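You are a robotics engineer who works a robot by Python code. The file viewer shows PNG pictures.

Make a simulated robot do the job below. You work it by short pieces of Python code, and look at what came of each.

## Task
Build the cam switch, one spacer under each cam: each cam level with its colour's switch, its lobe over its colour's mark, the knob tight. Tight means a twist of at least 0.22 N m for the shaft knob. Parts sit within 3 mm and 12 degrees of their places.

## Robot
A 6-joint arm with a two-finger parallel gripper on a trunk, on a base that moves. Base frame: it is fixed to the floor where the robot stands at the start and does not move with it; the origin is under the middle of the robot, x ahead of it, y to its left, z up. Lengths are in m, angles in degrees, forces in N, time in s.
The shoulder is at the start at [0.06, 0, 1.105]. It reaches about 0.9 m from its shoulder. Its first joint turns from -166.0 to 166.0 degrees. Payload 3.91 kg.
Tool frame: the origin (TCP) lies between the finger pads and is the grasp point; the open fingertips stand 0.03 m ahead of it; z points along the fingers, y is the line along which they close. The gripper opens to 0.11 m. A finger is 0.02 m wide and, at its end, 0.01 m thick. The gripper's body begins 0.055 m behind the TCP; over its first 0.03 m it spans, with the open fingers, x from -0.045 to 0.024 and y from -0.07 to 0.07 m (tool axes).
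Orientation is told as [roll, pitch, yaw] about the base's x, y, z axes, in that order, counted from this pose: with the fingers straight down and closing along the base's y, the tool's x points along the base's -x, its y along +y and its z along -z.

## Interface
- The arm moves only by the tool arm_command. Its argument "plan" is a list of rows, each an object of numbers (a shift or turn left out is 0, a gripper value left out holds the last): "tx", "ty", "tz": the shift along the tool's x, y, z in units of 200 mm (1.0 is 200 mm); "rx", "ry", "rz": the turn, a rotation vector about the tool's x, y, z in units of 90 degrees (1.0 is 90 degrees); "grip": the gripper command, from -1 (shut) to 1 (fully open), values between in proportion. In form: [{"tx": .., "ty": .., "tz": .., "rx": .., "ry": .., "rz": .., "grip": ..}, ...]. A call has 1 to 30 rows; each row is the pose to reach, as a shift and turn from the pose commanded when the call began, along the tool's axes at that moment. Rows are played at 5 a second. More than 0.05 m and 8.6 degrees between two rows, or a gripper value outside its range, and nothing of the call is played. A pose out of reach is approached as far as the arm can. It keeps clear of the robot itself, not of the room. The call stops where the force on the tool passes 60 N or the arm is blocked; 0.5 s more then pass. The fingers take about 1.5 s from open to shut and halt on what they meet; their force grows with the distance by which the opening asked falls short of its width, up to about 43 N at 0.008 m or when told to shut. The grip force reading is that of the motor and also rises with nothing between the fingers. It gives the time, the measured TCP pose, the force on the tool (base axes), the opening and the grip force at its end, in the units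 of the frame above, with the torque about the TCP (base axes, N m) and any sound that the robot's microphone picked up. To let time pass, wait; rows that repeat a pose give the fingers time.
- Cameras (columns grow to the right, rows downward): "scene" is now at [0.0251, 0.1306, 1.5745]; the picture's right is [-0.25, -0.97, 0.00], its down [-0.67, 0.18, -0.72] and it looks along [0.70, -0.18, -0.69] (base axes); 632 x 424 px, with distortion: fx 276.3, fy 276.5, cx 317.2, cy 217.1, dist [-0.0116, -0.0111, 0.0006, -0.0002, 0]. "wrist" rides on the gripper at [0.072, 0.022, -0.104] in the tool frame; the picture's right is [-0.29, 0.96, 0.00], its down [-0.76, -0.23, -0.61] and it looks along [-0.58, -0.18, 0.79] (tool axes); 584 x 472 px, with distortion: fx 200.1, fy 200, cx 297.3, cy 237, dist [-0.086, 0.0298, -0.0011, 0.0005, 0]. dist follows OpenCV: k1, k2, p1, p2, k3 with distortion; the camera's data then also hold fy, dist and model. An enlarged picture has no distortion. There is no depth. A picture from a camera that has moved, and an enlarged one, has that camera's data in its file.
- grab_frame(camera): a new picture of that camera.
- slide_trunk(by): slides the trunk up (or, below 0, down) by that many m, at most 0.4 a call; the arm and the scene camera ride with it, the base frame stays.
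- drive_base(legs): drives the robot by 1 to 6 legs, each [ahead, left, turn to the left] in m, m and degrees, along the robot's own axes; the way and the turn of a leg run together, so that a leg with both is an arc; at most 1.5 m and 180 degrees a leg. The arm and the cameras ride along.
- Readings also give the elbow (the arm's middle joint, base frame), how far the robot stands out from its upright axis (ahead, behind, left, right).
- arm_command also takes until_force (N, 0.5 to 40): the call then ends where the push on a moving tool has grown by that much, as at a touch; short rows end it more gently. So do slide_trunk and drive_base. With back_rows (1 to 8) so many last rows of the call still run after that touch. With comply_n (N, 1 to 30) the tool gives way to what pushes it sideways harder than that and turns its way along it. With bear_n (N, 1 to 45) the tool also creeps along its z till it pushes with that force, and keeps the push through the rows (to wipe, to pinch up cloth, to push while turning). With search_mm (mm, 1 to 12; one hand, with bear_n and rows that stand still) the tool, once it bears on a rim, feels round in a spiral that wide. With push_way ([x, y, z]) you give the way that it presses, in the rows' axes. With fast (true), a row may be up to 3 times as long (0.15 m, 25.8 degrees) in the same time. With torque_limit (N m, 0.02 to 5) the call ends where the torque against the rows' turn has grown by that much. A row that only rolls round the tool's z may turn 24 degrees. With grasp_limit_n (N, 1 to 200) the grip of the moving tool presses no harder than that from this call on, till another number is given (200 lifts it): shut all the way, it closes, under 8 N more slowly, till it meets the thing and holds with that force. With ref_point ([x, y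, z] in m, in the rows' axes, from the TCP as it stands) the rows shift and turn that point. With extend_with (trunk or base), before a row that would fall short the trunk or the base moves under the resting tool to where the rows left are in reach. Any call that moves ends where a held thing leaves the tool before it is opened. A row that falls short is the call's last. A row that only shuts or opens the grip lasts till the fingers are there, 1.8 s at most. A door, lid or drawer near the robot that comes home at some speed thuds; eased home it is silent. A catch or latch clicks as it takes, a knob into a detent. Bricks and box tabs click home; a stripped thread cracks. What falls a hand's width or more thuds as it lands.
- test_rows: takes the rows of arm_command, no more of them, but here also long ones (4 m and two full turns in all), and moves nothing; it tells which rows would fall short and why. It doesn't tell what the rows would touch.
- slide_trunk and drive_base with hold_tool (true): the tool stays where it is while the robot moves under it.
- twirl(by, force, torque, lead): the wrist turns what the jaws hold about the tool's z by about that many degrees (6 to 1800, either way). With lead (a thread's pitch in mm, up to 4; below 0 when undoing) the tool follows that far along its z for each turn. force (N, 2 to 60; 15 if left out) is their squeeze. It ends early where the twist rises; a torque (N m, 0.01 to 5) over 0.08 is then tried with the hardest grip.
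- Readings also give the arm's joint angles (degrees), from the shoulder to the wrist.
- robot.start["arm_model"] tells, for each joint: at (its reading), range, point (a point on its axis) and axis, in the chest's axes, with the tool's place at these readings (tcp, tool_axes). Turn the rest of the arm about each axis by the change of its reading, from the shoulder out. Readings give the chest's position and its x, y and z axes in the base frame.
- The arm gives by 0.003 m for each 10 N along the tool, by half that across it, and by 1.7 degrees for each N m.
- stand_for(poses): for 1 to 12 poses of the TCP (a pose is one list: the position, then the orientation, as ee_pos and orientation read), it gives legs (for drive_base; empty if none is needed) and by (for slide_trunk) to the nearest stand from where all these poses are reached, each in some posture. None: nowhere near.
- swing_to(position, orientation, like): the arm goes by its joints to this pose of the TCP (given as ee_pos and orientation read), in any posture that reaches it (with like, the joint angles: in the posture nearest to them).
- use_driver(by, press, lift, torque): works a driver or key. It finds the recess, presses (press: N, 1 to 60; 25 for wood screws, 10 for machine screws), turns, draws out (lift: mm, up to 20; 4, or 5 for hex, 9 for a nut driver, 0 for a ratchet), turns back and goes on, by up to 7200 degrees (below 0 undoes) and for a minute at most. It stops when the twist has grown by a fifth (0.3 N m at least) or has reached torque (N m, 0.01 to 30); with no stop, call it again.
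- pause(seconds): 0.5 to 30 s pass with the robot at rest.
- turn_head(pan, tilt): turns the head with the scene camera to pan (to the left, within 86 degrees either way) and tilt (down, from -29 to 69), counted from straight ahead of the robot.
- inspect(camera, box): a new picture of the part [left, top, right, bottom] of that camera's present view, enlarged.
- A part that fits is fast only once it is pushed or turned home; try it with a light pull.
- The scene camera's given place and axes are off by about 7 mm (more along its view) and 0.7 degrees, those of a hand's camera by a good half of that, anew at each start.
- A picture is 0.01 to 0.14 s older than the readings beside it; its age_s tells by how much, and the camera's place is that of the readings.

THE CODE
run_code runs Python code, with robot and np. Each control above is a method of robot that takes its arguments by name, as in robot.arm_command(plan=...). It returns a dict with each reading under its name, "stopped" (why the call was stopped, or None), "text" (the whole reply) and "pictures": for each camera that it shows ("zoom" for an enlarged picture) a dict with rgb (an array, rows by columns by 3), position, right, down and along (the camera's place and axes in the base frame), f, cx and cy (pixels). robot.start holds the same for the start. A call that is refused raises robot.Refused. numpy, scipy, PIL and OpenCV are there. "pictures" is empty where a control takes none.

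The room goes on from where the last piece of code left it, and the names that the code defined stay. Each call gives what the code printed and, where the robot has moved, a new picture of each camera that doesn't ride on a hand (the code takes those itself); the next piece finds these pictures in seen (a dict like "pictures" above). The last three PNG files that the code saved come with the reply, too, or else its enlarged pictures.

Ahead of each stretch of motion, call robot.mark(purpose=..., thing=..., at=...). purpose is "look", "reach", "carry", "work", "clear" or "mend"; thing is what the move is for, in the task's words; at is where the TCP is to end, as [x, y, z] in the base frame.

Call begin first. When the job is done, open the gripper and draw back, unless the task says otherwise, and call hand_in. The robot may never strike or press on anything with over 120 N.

Request:
begin()

```text
The code runs in /workdir/runs/start0.
time_s: 0.0
ee_pos: [0.2181, -0.2533, 1.2136]
orientation: [-0.1, -0.1, 0.0]
contact_force: [0.4, 0.0, 0.3]
torque: [0.0, -0.01, -0.01]
grip_width: 0.1098
gripper_force: 0.1
joint angles: [58.2, -0.9, 0.0, 94.3, 0.0, 86.6, -58.2]
elbow: [0.0397, 0.0311, 1.4688]
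trunk travel left (down, up): [-0.545, 0.045]
robot x, y, heading: [0.0018, -0.0016, -0.1]
stands out: [0.296, 0.296, 0.296, 0.323]
chest position: [-0.0003, 0.0004, 1.1056]
chest axes: [[1.0, 0.0, 0.0001], [0.0, 1.0, -0.0001], [-0.0001, 0.0001, 1.0]]
head pan, tilt: [-14.7, 43.9]
at 0 s; pictures: scene
```

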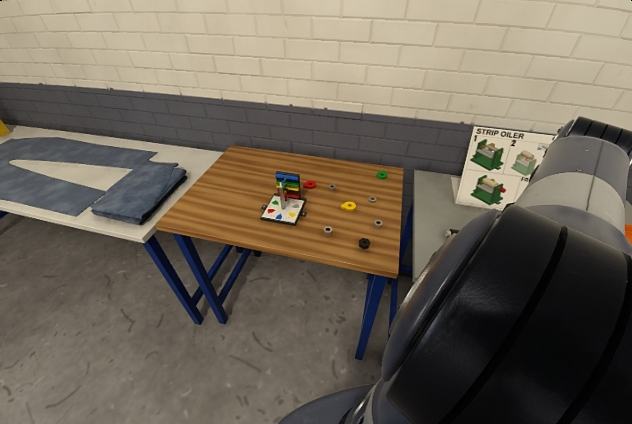

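```python
from PIL import Image
import json
print({k:v for k,v in robot.start.items() if k not in('pictures','text')})
print({k:v for k,v in robot.start['pictures']['scene'].items() if k!='rgb'})
def save(p,n): Image.fromarray(p['rgb']).save(n)
a=robot.inspect(camera='scene',box=[245,150,410,260]); save(a['pictures']['zoom'],'a.png')
print(a['text'])
print({k:v for k,v in a['pictures']['zoom'].items() if k!='rgb'},a['pictures']['zoom']['rgb'].shape)
b=robot.inspect(camera='scene',box=[250,165,330,235]); save(b['pictures']['zoom'],'b.png')
w=robot.grab_frame(camera='wrist'); save(w['pictures']['wrist'],'w.png')
```

```text
{'stopped': None, 'time_s': 0.0, 'ee_pos': [0.2181, -0.2533, 1.2136], 'orientation': [-0.1, -0.1, 0.0], 'contact_force': [0.4, 0.0, 0.3], 'torque': [0.0, -0.01, -0.01], 'grip_width': 0.1098, 'gripper_force': 0.1, 'joint angles': [58.2, -0.9, 0.0, 94.3, 0.0, 86.6, -58.2], 'elbow': [0.0397, 0.0311, 1.4688], 'trunk travel left (down, up)': [-0.545, 0.045], 'robot x, y, heading': [0.0018, -0.0016, -0.1], 'stands out': [0.296, 0.296, 0.296, 0.323], 'chest position': [-0.0003, 0.0004, 1.1056], 'chest axes': [[1.0, 0.0, 0.0001], [0.0, 1.0, -0.0001], [-0.0001, 0.0001, 1.0]], 'head pan, tilt': [-14.7, 43.9], 'arm_model': {'at': [58.22, -0.87, 0.0, 94.31, -0.01, 86.55, -58.22], 'range': [[-164.0, 164.0], [-84.0, 118.0], [0.0, 0.0], [2.0, 152.0], [-164.0, 164.0], [-115.0, 115.0], [-172.0, 172.0]], 'point': [[0.0601, -0.0001, -0.1655], [0.0601, -0.0001, 0.0002], [0.0592, 0.0013, 0.1093], [0.0414, 0.03, 0.3637], [0.097, -0.0597, 0.3272], [0.2171, -0.2536, 0.3135], [0.2171, -0.2536, 0.2435]], 'axis': [[-0.0001, 0.0001, -1.0], [0.8501, 0.5267, 0.0], [0.0, 0.0, 0.0], [0.8501, 0.5267, 0.0], [0.5257, -0.8485, -0.0603], [0.8501, 0.5267, -0.0001], [-0.0001, 0.0, -1.0]], 'slides':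 [False, False, False, False, False, False, False], 'tcp': [0.2171, -0.2536, 0.1085], 'tool_axes': [[-1.0, -0.0001, 0.0001], [-0.0001, 1.0, 0.0], [-0.0001, 0.0, -1.0]]}}
{'position': array([0.0251, 0.1306, 1.5745]), 'right': array([-2.537e-01, -9.673e-01,  1.000e-04]), 'down': array([-0.6706,  0.1758, -0.7207]), 'along': array([ 0.6971, -0.1829, -0.6933]), 'f': 276.3, 'cx': 317.2, 'cy': 217.1, 'fy': 276.5, 'dist': array([-0.0116, -0.0111,  0.0006, -0.0002,  0.    ]), 'model': 'radial', 'age_s': 0.018}
3.82 times; it has an f, cx and cy of its own
{'position': array([0.0251, 0.1306, 1.5745]), 'right': array([-2.537e-01, -9.673e-01,  1.000e-04]), 'down': array([-0.6706,  0.1758, -0.7207]), 'along': array([ 0.6971, -0.1829, -0.6933]), 'f': 1056.0, 'cx': 276.3, 'cy': 257.0, 'age_s': 0.018} (421, 632, 3)
at 0 s; pictures: a.png, b.png, w.png
```

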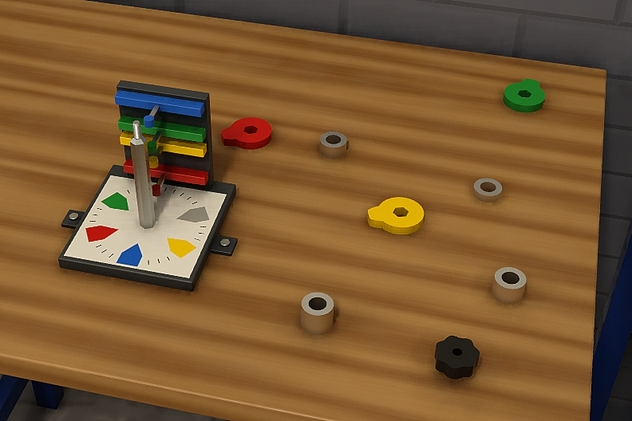

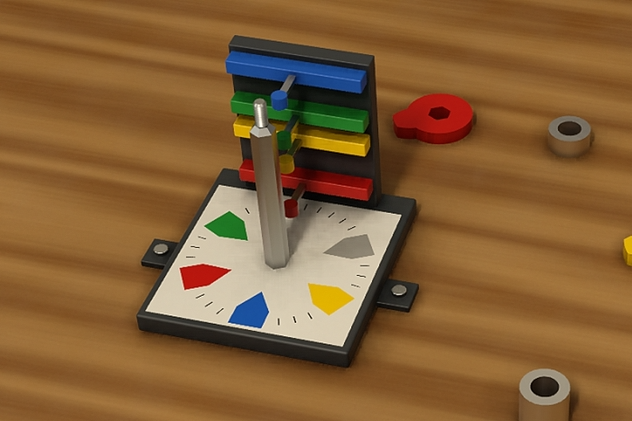

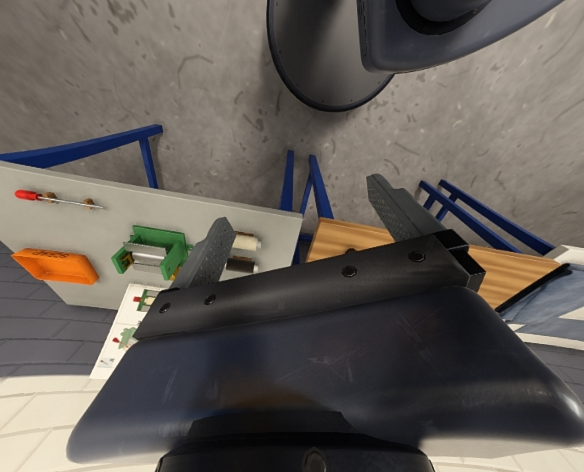

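```python
def zoom(cam,box,n=None):
    p=robot.inspect(camera=cam,box=[int(x) for x in box])['pictures']['zoom']
    if n: save(p,n)
    return p
V0={}
V0['all']=a['pictures']['zoom']; V0['fix']=b['pictures']['zoom']
V0['table']=zoom('scene',[140,130,430,300],'a.png')
V0['near']=zoom('scene',[310,190,400,255],'b.png')
V0['far']=zoom('scene',[296,160,400,225],'c.png')
for k,p in V0.items(): print(k,p['f'],p['cx'],p['cy'],p['rgb'].shape)
```

```text
all 1056.0 276.3 257.0 (421, 632, 3)
fix 1661.3 479.7 313.4 (421, 632, 3)
table 597.8 386.8 215.4 (421, 632, 3)
near 1790.2 70.5 175.5 (421, 632, 3)
far 1675.7 128.8 359.9 (421, 632, 3)
at 0 s; pictures: a.png, b.png, c.png
```

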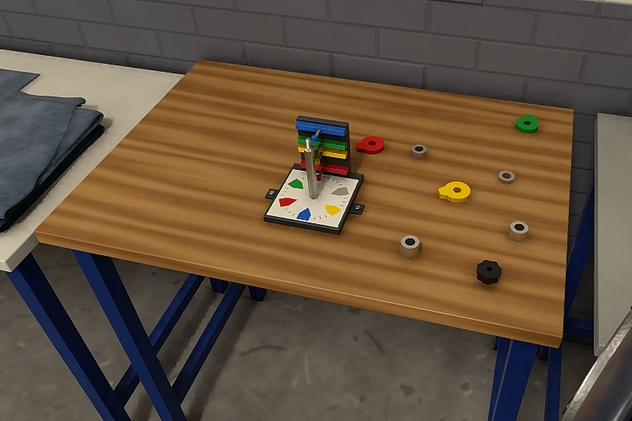

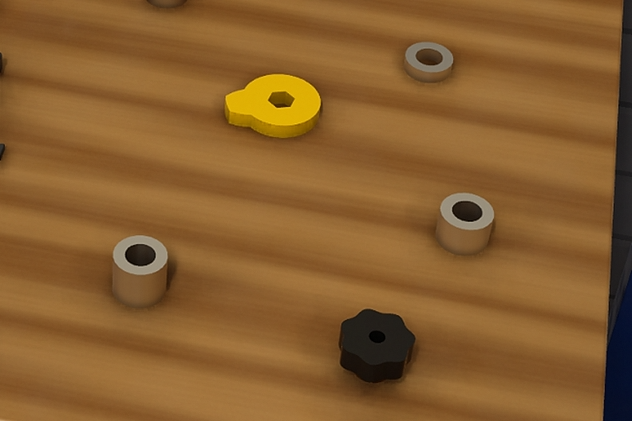

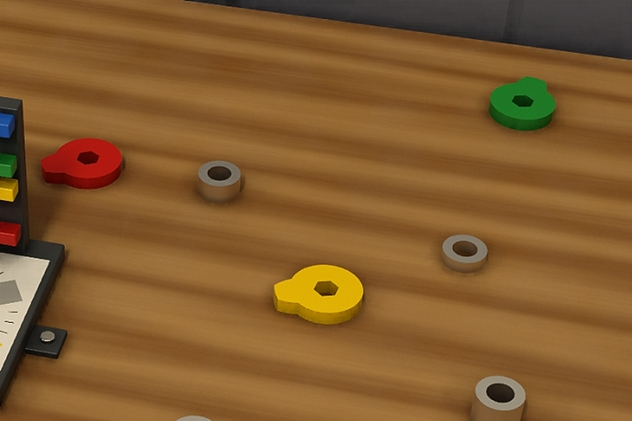

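```python
import cv2
from scipy.spatial.transform import Rotation as Rot
from scipy.optimize import least_squares
np.set_printoptions(precision=4,suppress=True,linewidth=150)
def camR(p):
    M=np.array([p['right'],p['down'],p['along']],float).T
    U,_,Vt=np.linalg.svd(M); return U@Vt
def ray(p,u,v):
    if 'dist' in p and p['dist'] is not None:
        K=np.array([[p['f'],0,p['cx']],[0,p.get('fy',p['f']),p['cy']],[0,0,1]])
        x,y=cv2.undistortPointsIter(np.array([[[u,v]]],float),K,np.array(p['dist'],float),None,None,(3,100,1e-10))[0,0]
    else: x,y=(u-p['cx'])/p['f'],(v-p['cy'])/p['f']
    d=camR(p)@np.array([x,y,1.]); return np.array(p['position'],float),d/np.linalg.norm(d)
def onz(p,u,v,z):
    o,d=ray(p,u,v); return o+d*(z-o[2])/d[2]
def proj(p,X):
    X=np.atleast_2d(X).astype(float); c=(X-p['position'])@camR(p)
    if 'dist' in p and p['dist'] is not None:
        K=np.array([[p['f'],0,p['cx']],[0,p.get('fy',p['f']),p['cy']],[0,0,1]])
        return cv2.projectPoints(c,np.zeros(3),np.zeros(3),K,np.array(p['dist'],float))[0][:,0]
    return np.c_[c[:,0]/c[:,2]*p['f']+p['cx'],c[:,1]/c[:,2]*p['f']+p['cy']]
def tri(obs):
    A=np.zeros((3,3));b=np.zeros(3)
    for p,u,v in obs:
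        o,d=ray(p,u,v);M=np.eye(3)-np.outer(d,d);A+=M;b+=M@o
    X=np.linalg.solve(A,b)
    return X,[np.round(proj(p,X)[0]-[u,v],1) for p,u,v in obs]
s0=robot.start['pictures']['scene']
print('feet',onz(s0,358,358,0),onz(s0,224,323,0))
for z in (.7,.75,.8,.85):
    print(z,[onz(V0['table'],u,v,z)[:2] for u,v in[(37,233),(561,338),(573,109),(198,60)]])
    print('   ',[onz(V0['all'],u,v,z)[:2] for u,v in[(148,225),(524,99),(457,365)]])
```

```text
feet [ 0.4946 -0.22    0.    ] [0.8778 0.4745 0.    ]
0.7 [array([1.0358, 0.6058]), array([ 0.5301, -0.3152]), array([ 1.1666, -0.6673]), array([1.6698, 0.2635])]
    [array([0.9996, 0.0385]), array([ 1.1274, -0.5208]), array([ 0.6922, -0.2462])]
0.75 [array([0.978 , 0.5786]), array([ 0.5012, -0.2897]), array([ 1.1013, -0.6217]), array([1.5757, 0.2559])]
    [array([0.9439, 0.0438]), array([ 1.0644, -0.4836]), array([ 0.6541, -0.2246])]
0.8 [array([0.9202, 0.5515]), array([ 0.4723, -0.2642]), array([ 1.036 , -0.5761]), array([1.4817, 0.2483])]
    [array([0.8882, 0.049 ]), array([ 1.0014, -0.4464]), array([ 0.6159, -0.2031])]
0.85 [array([0.8624, 0.5243]), array([ 0.4434, -0.2387]), array([ 0.9708, -0.5304]), array([1.3876, 0.2407])]
    [array([0.8325, 0.0543]), array([ 0.9383, -0.4091]), array([ 0.5778, -0.1815])]
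at 0 s; pictures: none, as the robot has not moved
```

```python
V0['wc']=zoom('wrist',[280,190,378,268],'a.png')
V0['sc']=zoom('scene',[340,230,445,300],'b.png')
V0['under']=zoom('scene',[140,190,440,390],'c.png')
print({k:v for k,v in V0['wc'].items() if k!='rgb'})
```

```text
{'position': array([ 0.1456, -0.2309,  1.3156]), 'right': array([ 0.2902,  0.957 , -0.0007]), 'down': array([ 0.7599, -0.23  ,  0.608 ]), 'along': array([ 0.5818, -0.1769, -0.7939]), 'f': 1175.1, 'cx': 102.1, 'cy': 284.9, 'age_s': 0.041}
at 0 s; pictures: a.png, b.png, c.png
```

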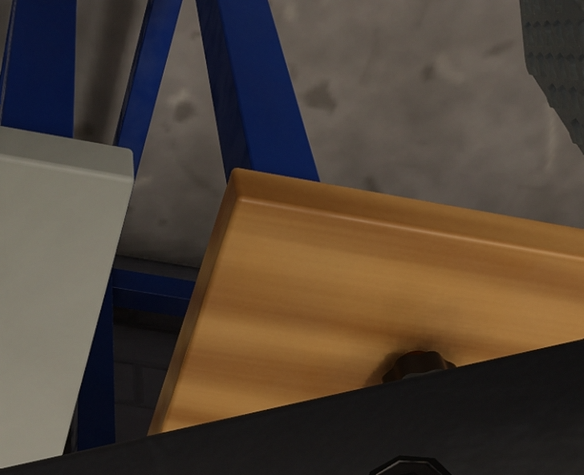

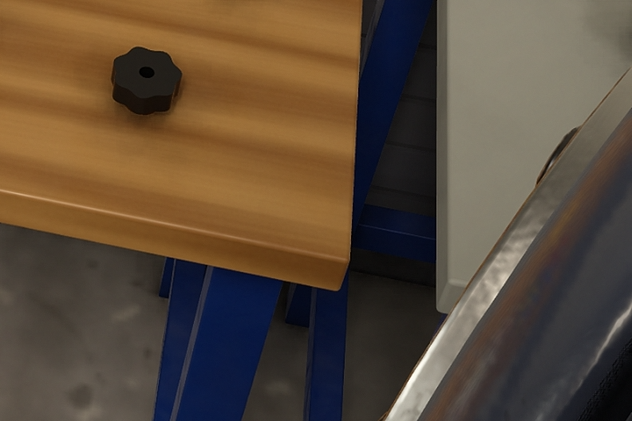

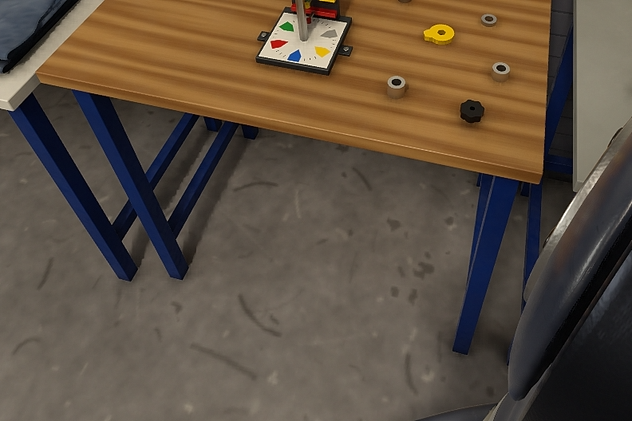

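```python
X,e=tri([(V0['wc'],239,197),(V0['sc'],348,262)]);print(X,e)
X2,e=tri([(V0['wc'],232,168),(V0['sc'],340,291)]);print(X2,e)
ZT=X[2]
c=[onz(V0['table'],u,v,ZT) for u,v in[(37,233),(561,338),(573,109),(198,60)]]
d=c[0]-c[1]; th=np.arctan2(d[1],d[0])-np.pi/2; print(np.degrees(th))
U=np.array([np.cos(th),np.sin(th),0]);Vv=np.array([-np.sin(th),np.cos(th),0])
uv=lambda X:np.array([np.dot(X[:2],U[:2]),np.dot(X[:2],Vv[:2])])
print([uv(x) for x in c])
print('legs',uv(onz(V0['under'],183,279,0)),uv(onz(V0['under'],453,351,0)))
P0={}
for n,(u,v,h) in dict(shaft=(148,224,.012),red=(251,129,.01),yellow=(401,212,.01),green=(525,94,.01),sA=(317,304,.03),sB=(510,278,.022),sC=(333,140,.015),sD=(488,186,.008),knob=(457,352,.02)).items():
    P0[n]=onz(V0['all'],u,v,ZT+h);print(n,P0[n],uv(P0[n]))
for z in np.arange(.08,.2,.02): print(z,proj(V0['fix'],[P0['shaft'][0],P0['shaft'][1],ZT+z]))
yw=np.degrees(th)
poses=[[*P0[n][:2],ZT+.035,0,0,yw] for n in P0]+[[*P0['shaft'][:2],ZT+.22,0,0,yw],[*P0['green'][:2],ZT+.1,0,0,yw]]
print(robot.stand_for(poses=[[float(x) for x in p] for p in poses]))
```

```text
[ 0.4676 -0.2581  0.8204] [array([ -1. , -12.8]), array([ -1.4, -11.9])]
[ 0.4677 -0.2594  0.7922] [array([ -1.2, -12.6]), array([ -1.7, -11.9])]
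-28.770963010031018
[array([0.5258, 0.9052]), array([ 0.5258, -0.0008]), array([ 1.153 , -0.0028]), array([1.147 , 0.9096])]
legs [0.538  0.8272] [0.5333 0.0601]
shaft [0.8536 0.0522 0.8324] [0.7231 0.4566]
red [ 0.9884 -0.0917  0.8304] [0.9105 0.3953]
yellow [ 0.8064 -0.2115  0.8304] [0.8086 0.2027]
green [ 0.9722 -0.4292  0.8304] [1.0588 0.0918]
sA [ 0.6814 -0.0814  0.8504] [0.6364 0.2566]
sB [ 0.6744 -0.2765  0.8424] [0.7242 0.0823]
sC [ 0.9381 -0.1758  0.8354] [0.9069 0.2974]
sD [ 0.825  -0.3191  0.8284] [0.8767 0.1174]
knob [ 0.5996 -0.1915  0.8404] [0.6178 0.1208]
0.08 [[268.8853 182.306 ]]
0.1 [[266.0921 157.659 ]]
0.12000000000000001 [[263.2239 132.3494]]
0.14 [[260.2774 106.3501]]
0.16000000000000003 [[257.2496  79.6324]]
0.18000000000000002 [[254.137   52.1662]]
{'stopped': None, 'text': 'legs: None\nby: None', 'legs': None, 'by': None, 'pictures': {}}
at 0 s; pictures: scene
```

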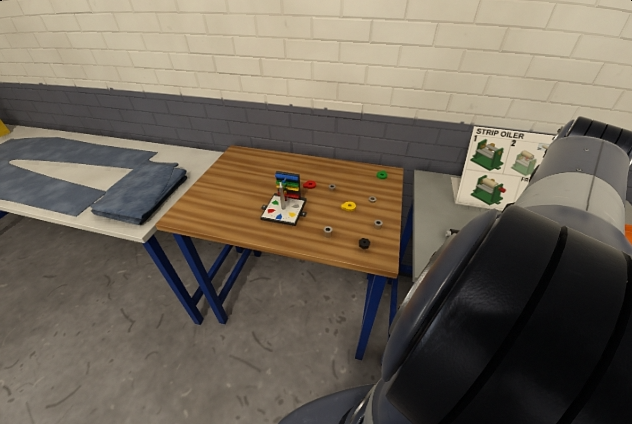

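```python
p=zoom('wrist',[250,0,584,150]); 
im=np.clip((p['rgb']/255.)**0.5*255,0,255).astype(np.uint8);Image.fromarray(im).save('a.png')
V0['self']=p
w0=w['pictures']['wrist']
for px in [(362,66),(400,72),(470,50),(540,12),(358,2)]:
    print(px,[onz(w0,*px,z)[:2] for z in(.75,.85,.94)])
for sub in (['shaft'],['green'],['shaft','knob','sA','sB'],['shaft','green'],['shaft','knob','sA','sB','sD','red']):
    print(sub,robot.stand_for(poses=[[float(x) for x in [*P0[n][:2],ZT+.035,0,0,yw]] for n in sub])['text'])
```

```text
(362, 66) [array([ 0.144 , -0.0808]), array([ 0.1443, -0.1073]), array([ 0.1445, -0.1312])]
(400, 72) [array([0.1783, 0.0009]), array([ 0.1726, -0.0401]), array([ 0.1673, -0.0769])]
(470, 50) [array([0.1846, 0.1435]), array([0.1777, 0.0773]), array([0.1715, 0.0177])]
(540, 12) [array([0.1752, 0.2463]), array([0.1699, 0.1619]), array([0.1652, 0.086 ])]
(358, 2) [array([ 0.0467, -0.079 ]), array([ 0.0642, -0.1058]), array([ 0.0799, -0.13  ])]
['shaft'] legs: [[0.3, 0.075, 0.0]]
by: 0.0
['green'] legs: [[0.675, 0.075, 0.0], [0.0, 0.0, -15.0]]
by: -0.2
['shaft', 'knob', 'sA', 'sB'] legs: [[0.225, 0.0, 0.0]]
by: 0.0
['shaft', 'green'] legs: [[0.675, 0.15, 0.0], [0.0, 0.0, -15.0]]
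by: -0.2
['shaft', 'knob', 'sA', 'sB', 'sD', 'red'] legs: [[0.375, 0.075, 0.0]]
by: 0.0
at 0 s; pictures: scene, a.png
```

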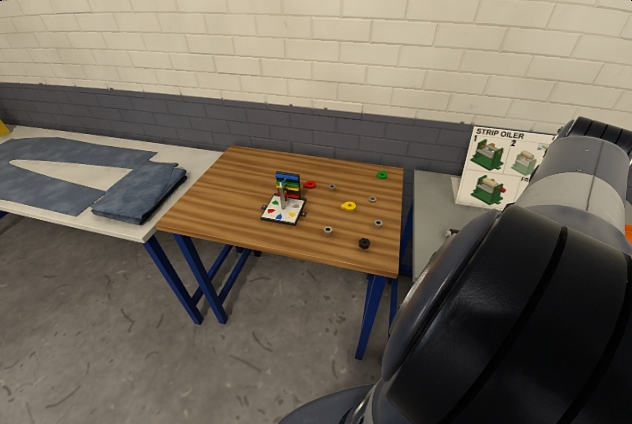

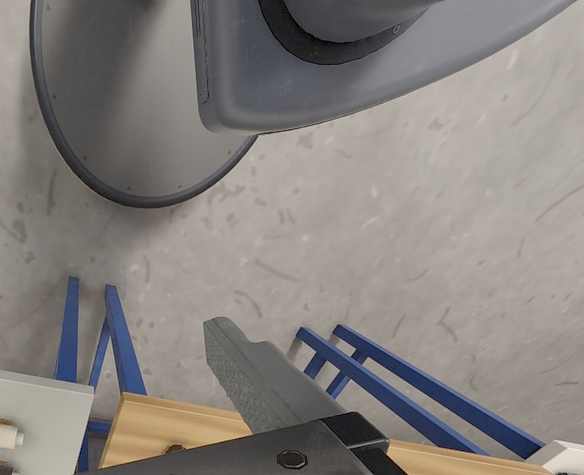

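```python
def zoomavg(cam,box,n=4):
    ps=[zoom(cam,box) for _ in range(n)]
    p=dict(ps[-1]);p['rgb']=np.mean([q['rgb'] for q in ps],0).round().astype(np.uint8);return p
def zat(cam,X,times=6,n=3,full=None):
    f=full or robot.grab_frame(camera=cam)['pictures'][cam]
    H,W=f['rgb'].shape[:2];u,v=proj(f,X)[0];w_,h_=W/times,H/times
    l=np.clip(u-w_/2,0,W-w_);t=np.clip(v-h_/2,0,H-h_)
    return zoomavg(cam,[round(l),round(t),round(l+w_),round(t+h_)],n)
Z0={n:zat('scene',P0[n]+([0,0,.04] if n=='shaft' else 0),full=s0) for n in P0}
def rd(r):
    print({k:r.get(k) for k in('stopped','time_s','ee_pos','orientation','contact_force','torque','grip_width','gripper_force','joint angles')})
goal=0.31*U+0.33*Vv
t=th-np.radians(-0.1)
Vm=np.array([[np.sin(t)/t,-(1-np.cos(t))/t],[(1-np.cos(t))/t,np.sin(t)/t]])
al=np.linalg.solve(Vm,goal[:2]-[.0018,-.0016]);print(goal,al)
robot.mark(purpose='reach',thing='cam switch parts on the table',at=[float(x) for x in goal+0.217*U-0.253*Vv+[0,0,1.2136]])
r=robot.drive_base(legs=[[float(al[0]),float(al[1]),float(np.degrees(t))]]);print(r['text'])
```

```text
[0.4306 0.1401 0.    ] [0.3843 0.246 ]
time_s: 2.8
ee_pos: [0.5062, -0.1849, 1.213]
orientation: [0.0, -0.1, -27.8]
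contact_force: [-0.8, 0.6, 0.2]
torque: [0.0, -0.02, 0.01]
grip_width: 0.1098
gripper_force: 0.0
joint angles: [58.2, -0.9, 0.0, 94.3, 0.0, 86.6, -58.2]
elbow: [0.4821, 0.1444, 1.4688]
trunk travel left (down, up): [-0.545, 0.045]
robot x, y, heading: [0.4313, 0.137, -27.8]
stands out: [0.296, 0.296, 0.296, 0.324]
chest position: [0.4332, 0.14, 1.1059]
chest axes: [[0.8845, -0.4665, 0.0004], [0.4665, 0.8845, 0.0001], [-0.0004, 0.0001, 1.0]]
head pan, tilt: [-14.7, 43.9]
at 3 s; pictures: scene, 044_zoom.png, 045_zoom.png, 046_zoom.png
```

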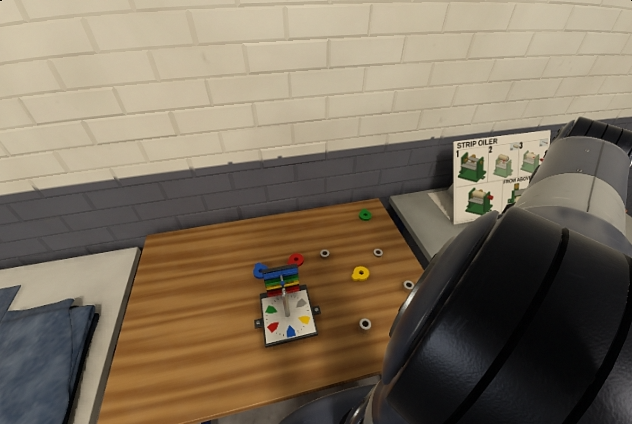

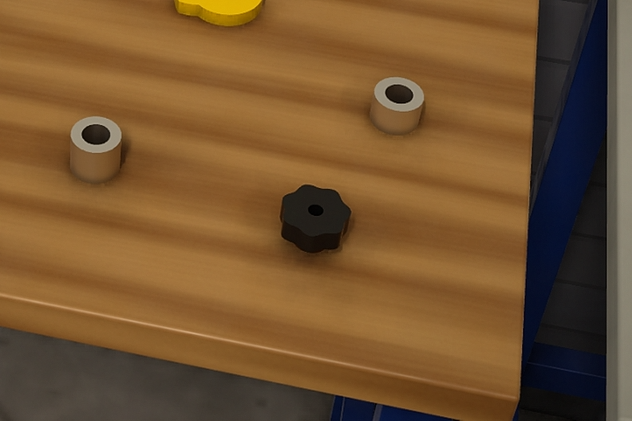

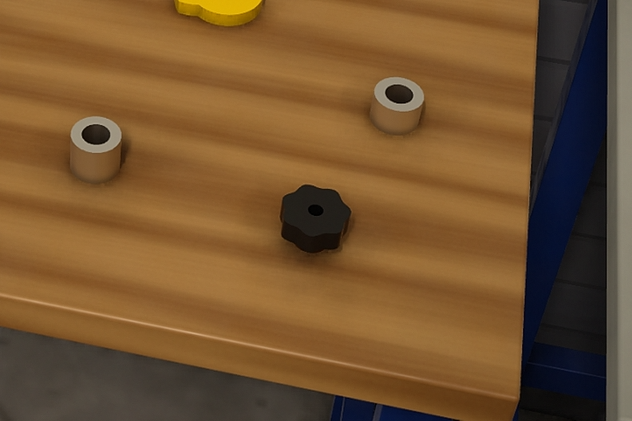

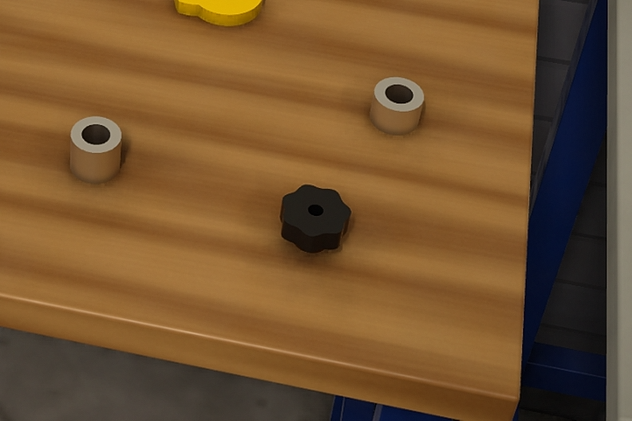

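```python
s1=robot.grab_frame(camera='scene')['pictures']['scene']
print({k:v for k,v in s1.items() if k!='rgb'})
P0['blue']=onz(s1,260,269,ZT+.01)
Z1={n:zat('scene',P0[n]+([0,0,.06] if n=='shaft' else 0),full=s1) for n in P0}
def big(p,n,k=2,box=None,grid=0,gamma=1,pts=None):
    im=p['rgb']; l,t=0,0
    if box: l,t,r_,b_=[int(x) for x in box]; l=max(l,0);t=max(t,0); im=im[t:b_,l:r_]
    im=(255*(im/255.)**gamma).astype(np.uint8)
    im=cv2.resize(im,None,fx=k,fy=k,interpolation=cv2.INTER_CUBIC)
    if grid:
        for x in range((l//grid+1)*grid,l+int(im.shape[1]/k),grid):
            X=int((x-l+.5)*k);cv2.line(im,(X,0),(X,8),(0,255,255),1);cv2.putText(im,str(x),(X-12,20),0,.4,(0,255,255),1)
        for y in range((t//grid+1)*grid,t+int(im.shape[0]/k),grid):
            Y=int((y-t+.5)*k);cv2.line(im,(0,Y),(8,Y),(0,255,255),1);cv2.putText(im,str(y),(10,Y+4),0,.4,(0,255,255),1)
    if pts is not None:
        for u,v in pts:
            if abs(u)<1e4 and abs(v)<1e4: cv2.circle(im,(int(round(((u-l+.5)*k-.5)*16)),int(round(((v-t+.5)*k-.5)*16))),16,(255,0,255),-1,cv2.LINE_AA,4)
    if n: Image.fromarray(im).save(n)
    return im
big(Z0['shaft'],'a.png',3,box=[150,20,490,400],gamma=.8);big(Z1['shaft'],'b.png',2,gamma=.8)
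w1=robot.grab_frame(camera='wrist')['pictures']['wrist'];save(w1,'c.png')
```

```text
{'position': array([0.5158, 0.2435, 1.5746]), 'right': array([-0.6757, -0.7372, -0.0002]), 'down': array([-0.5108,  0.4684, -0.7209]), 'along': array([ 0.5315, -0.487 , -0.6931]), 'f': 276.3, 'cx': 317.2, 'cy': 217.1, 'fy': 276.5, 'dist': array([-0.0116, -0.0111,  0.0006, -0.0002,  0.    ]), 'model': 'radial', 'age_s': 0.038}
at 3 s; pictures: a.png, b.png, c.png
```

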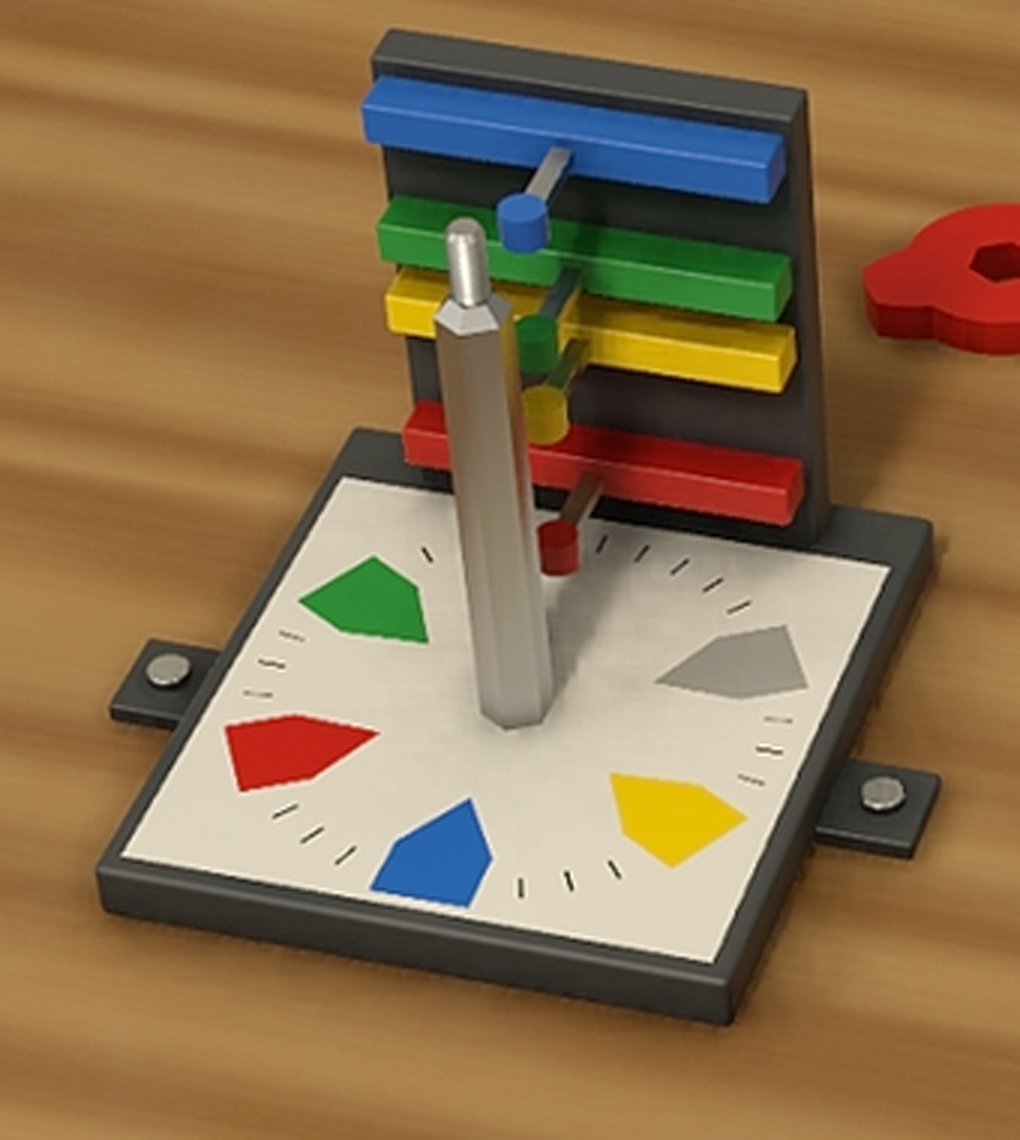

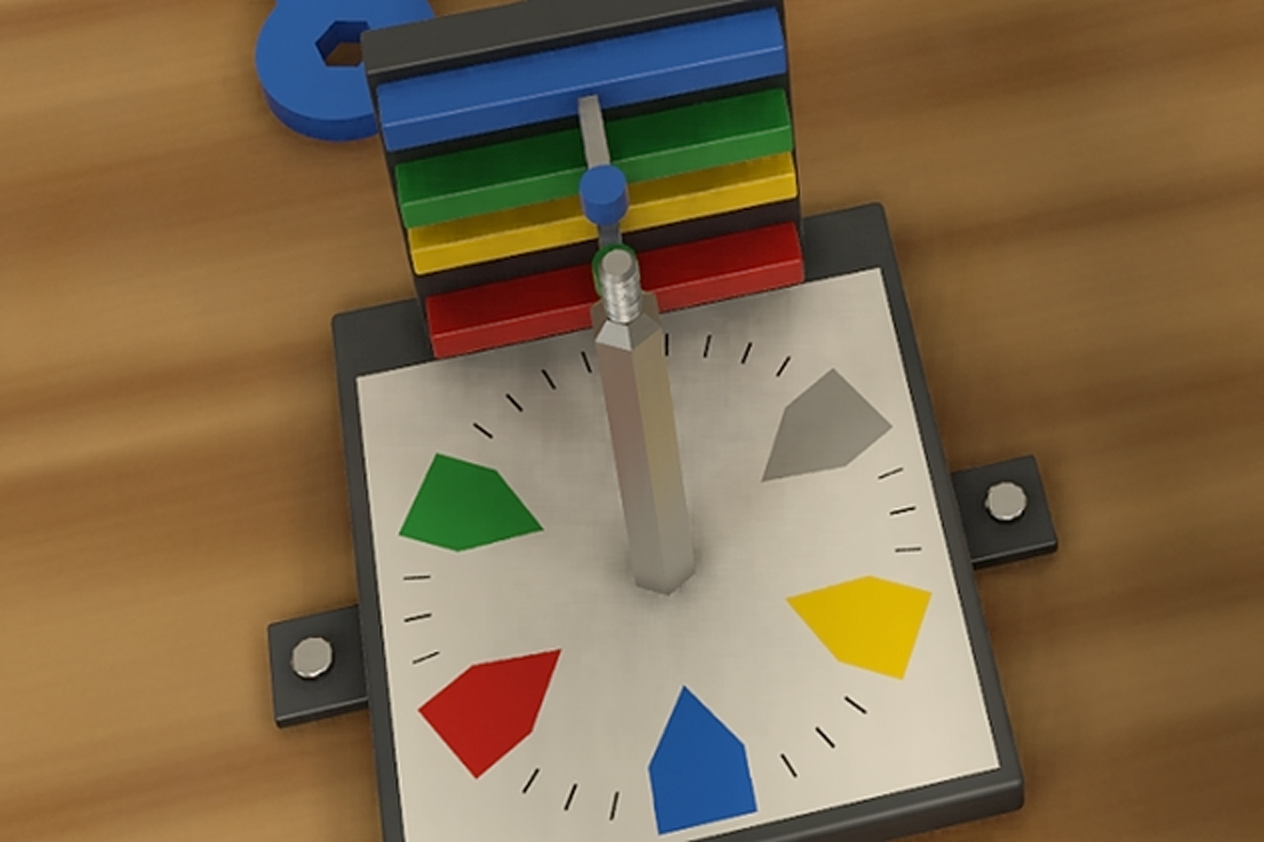

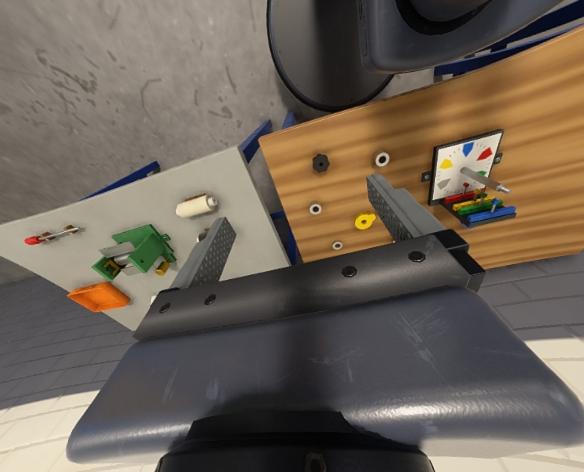

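```python
st1=r
W1={n:zat('wrist',P0[n]+([0,0,.04] if n=='shaft' else 0),times=4.5 if n=='shaft' else 6,full=w1) for n in ['shaft','knob','sA','sB','yellow']}
big(W1['shaft'],'a.png',2,gamma=.8);big(W1['sB'],'b.png',2,gamma=.8);big(W1['sA'],'c.png',2,gamma=.8)
print(robot.grab_frame(camera='wrist').keys())
```

```text
dict_keys(['stopped', 'text', 'taken', 'pictures'])
at 3 s; pictures: a.png, b.png, c.png
```

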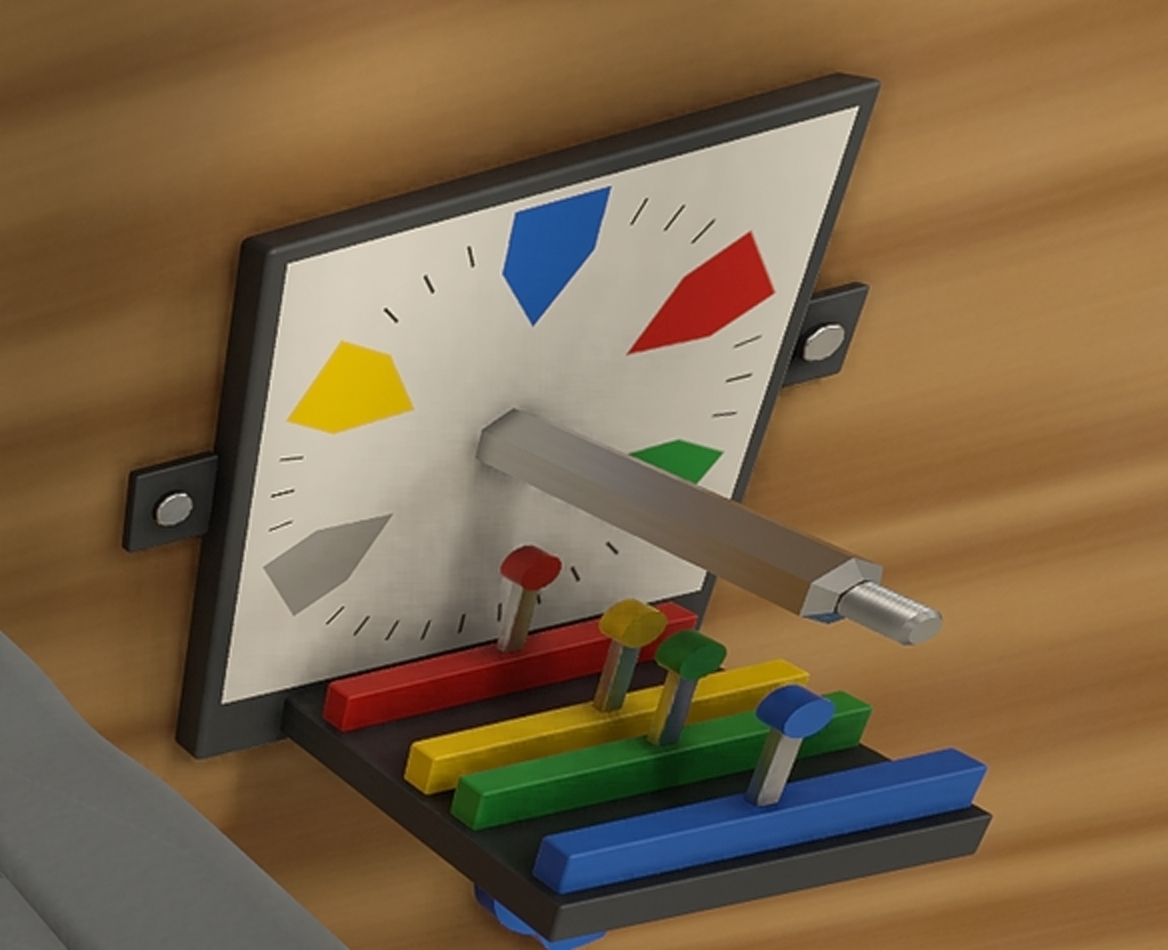

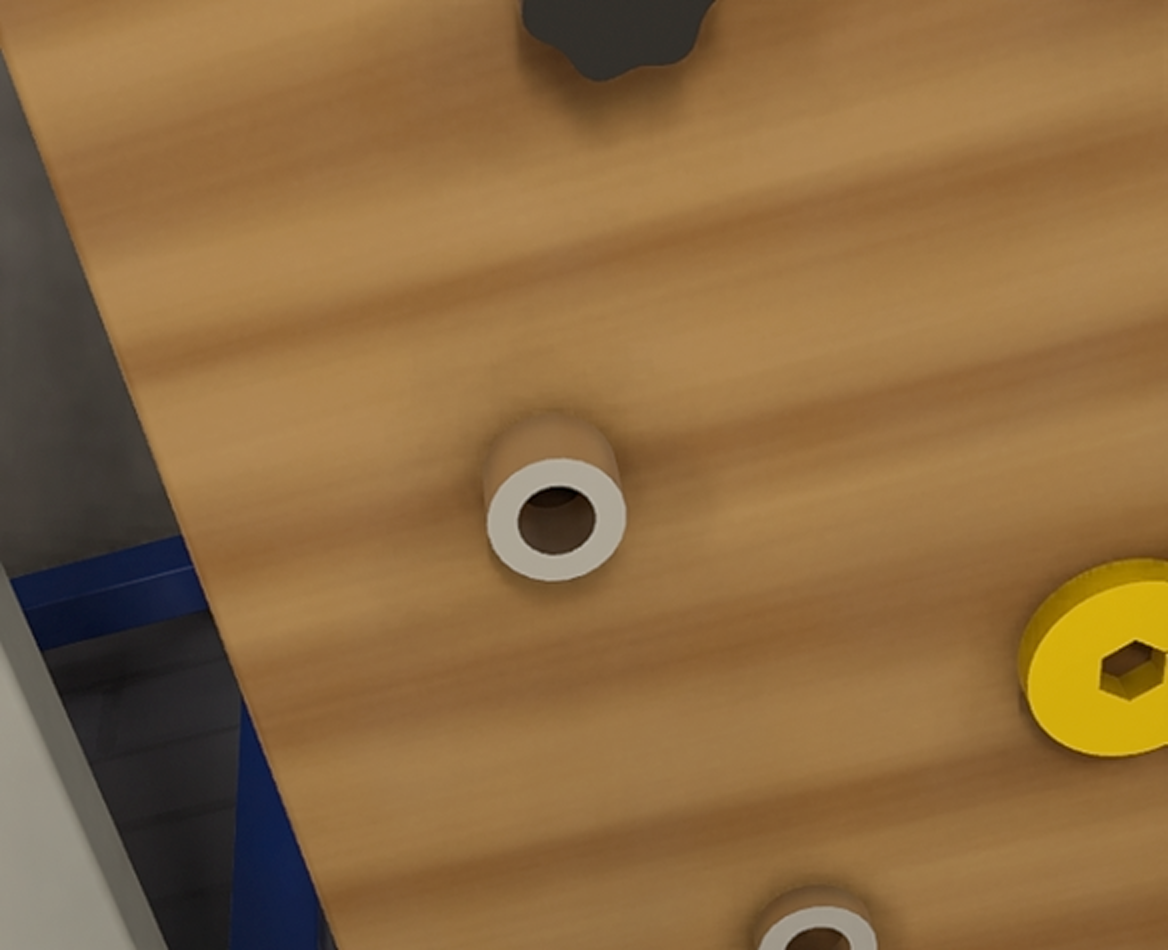

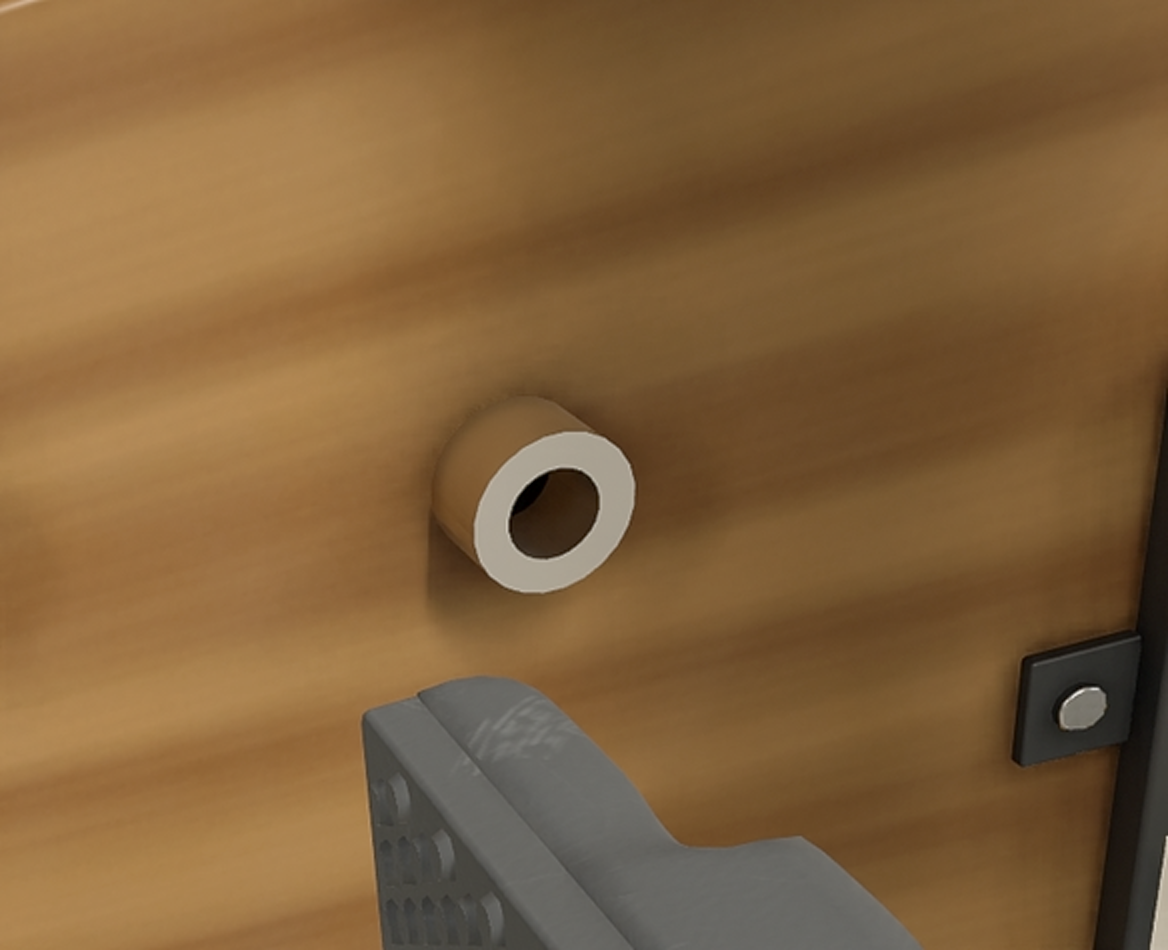

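```python
OBS=[]  # (cam, pic, name, u, v, viewid)
def addobs(cam,p,vid,d,k=1,l=0,t=0):
    for n,(X,Y) in d.items(): OBS.append((cam,p,n,(X+.5)/k-.5+l,(Y+.5)/k-.5+t,vid))
addobs('scene',Z0['shaft'],'s0',dict(pBL=(342,477),pBR=(890,568),pFR=(712,962),pFL=(121,854),pg=(429,643),pr=(381,734),pb=(470,797),py=(610,773),pk=(655,682),top=(464,230),roll=(522,209),scL=(168,668),scR=(883,792),bR=(769,167),gR=(779,288),yR=(783,360),rR=(790,493),bRb=(768,202),gRb=(777,321),yRb=(781,391),rRb=(789,525),bL=(362,103),gL=(377,227),yL=(386,297),rL=(402,433)),3,150,20)
addobs('scene',Z1['shaft'],'s1',dict(pBL=(356,378),pBR=(880,268),pFR=(998,767),pg=(544,530),pr=(561,649),pb=(684,685),py=(786,599),pk=(762,482),top=(618,265),roll=(603,185),scL=(312,656),scR=(1006,500),bL=(381,121),gL=(401,200),yL=(414,250),rL=(432,330),bR=(783,45),gR=(791,124),yR=(795,172),rR=(802,258)),2)
addobs('wrist',W1['shaft'],'w1',dict(pFR=(288,264),pFL=(859,106),pBR=(222,703),py=(414,409),pb=(533,327),pr=(626,354),pk=(393,514),top=(924,628),roll=(804,717),scR=(174,510),scL=(824,343),rR=(346,698),yR=(429,761),gR=(478,793),bR=(563,854),rRb=(329,684),yRb=(411,746),gRb=(458,777),bRb=(542,838),bL=(987,769),gL=(871,706)),2)
addobs('wrist',W1['sB'],'w1',dict(sB=(556.5,520),yellow=(1133,671)),2)
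addobs('wrist',W1['sA'],'w1',dict(sA=(554.5,513)),2)
def sheet(items,n,k=4,half=60,gamma=.8):
    ims=[]
    for p,X in items:
        u,v=proj(p,X)[0];H,W=p['rgb'].shape[:2];l=int(np.clip(u-half,0,W-2*half));t=int(np.clip(v-half,0,H-2*half))
        ims.append(big(p,None,k,[l,t,l+2*half,t+2*half],grid=20,gamma=gamma));print(l,t,end=' | ')
    print()
    c=min(3,len(ims))
    while len(ims)%c: ims.append(ims[0]*0)
    Image.fromarray(np.vstack([np.hstack(ims[i:i+c]) for i in range(0,len(ims),c)])).save(n)
names=['sA','sB','sC','sD','red','yellow','green','knob']
sheet([(Z0[n],P0[n]) for n in names],'a.png')
sheet([(Z1[n],P0[n]) for n in names[:-1]+['blue']],'b.png',k=3,half=80)
```

```text
254 150 | 253 151 | 255 150 | 255 150 | 256 151 | 257 149 | 252 151 | 255 150 | 
233 128 | 233 129 | 233 130 | 236 132 | 237 131 | 233 128 | 234 131 | 236 129 |
at 3 s; pictures: a.png, b.png
```

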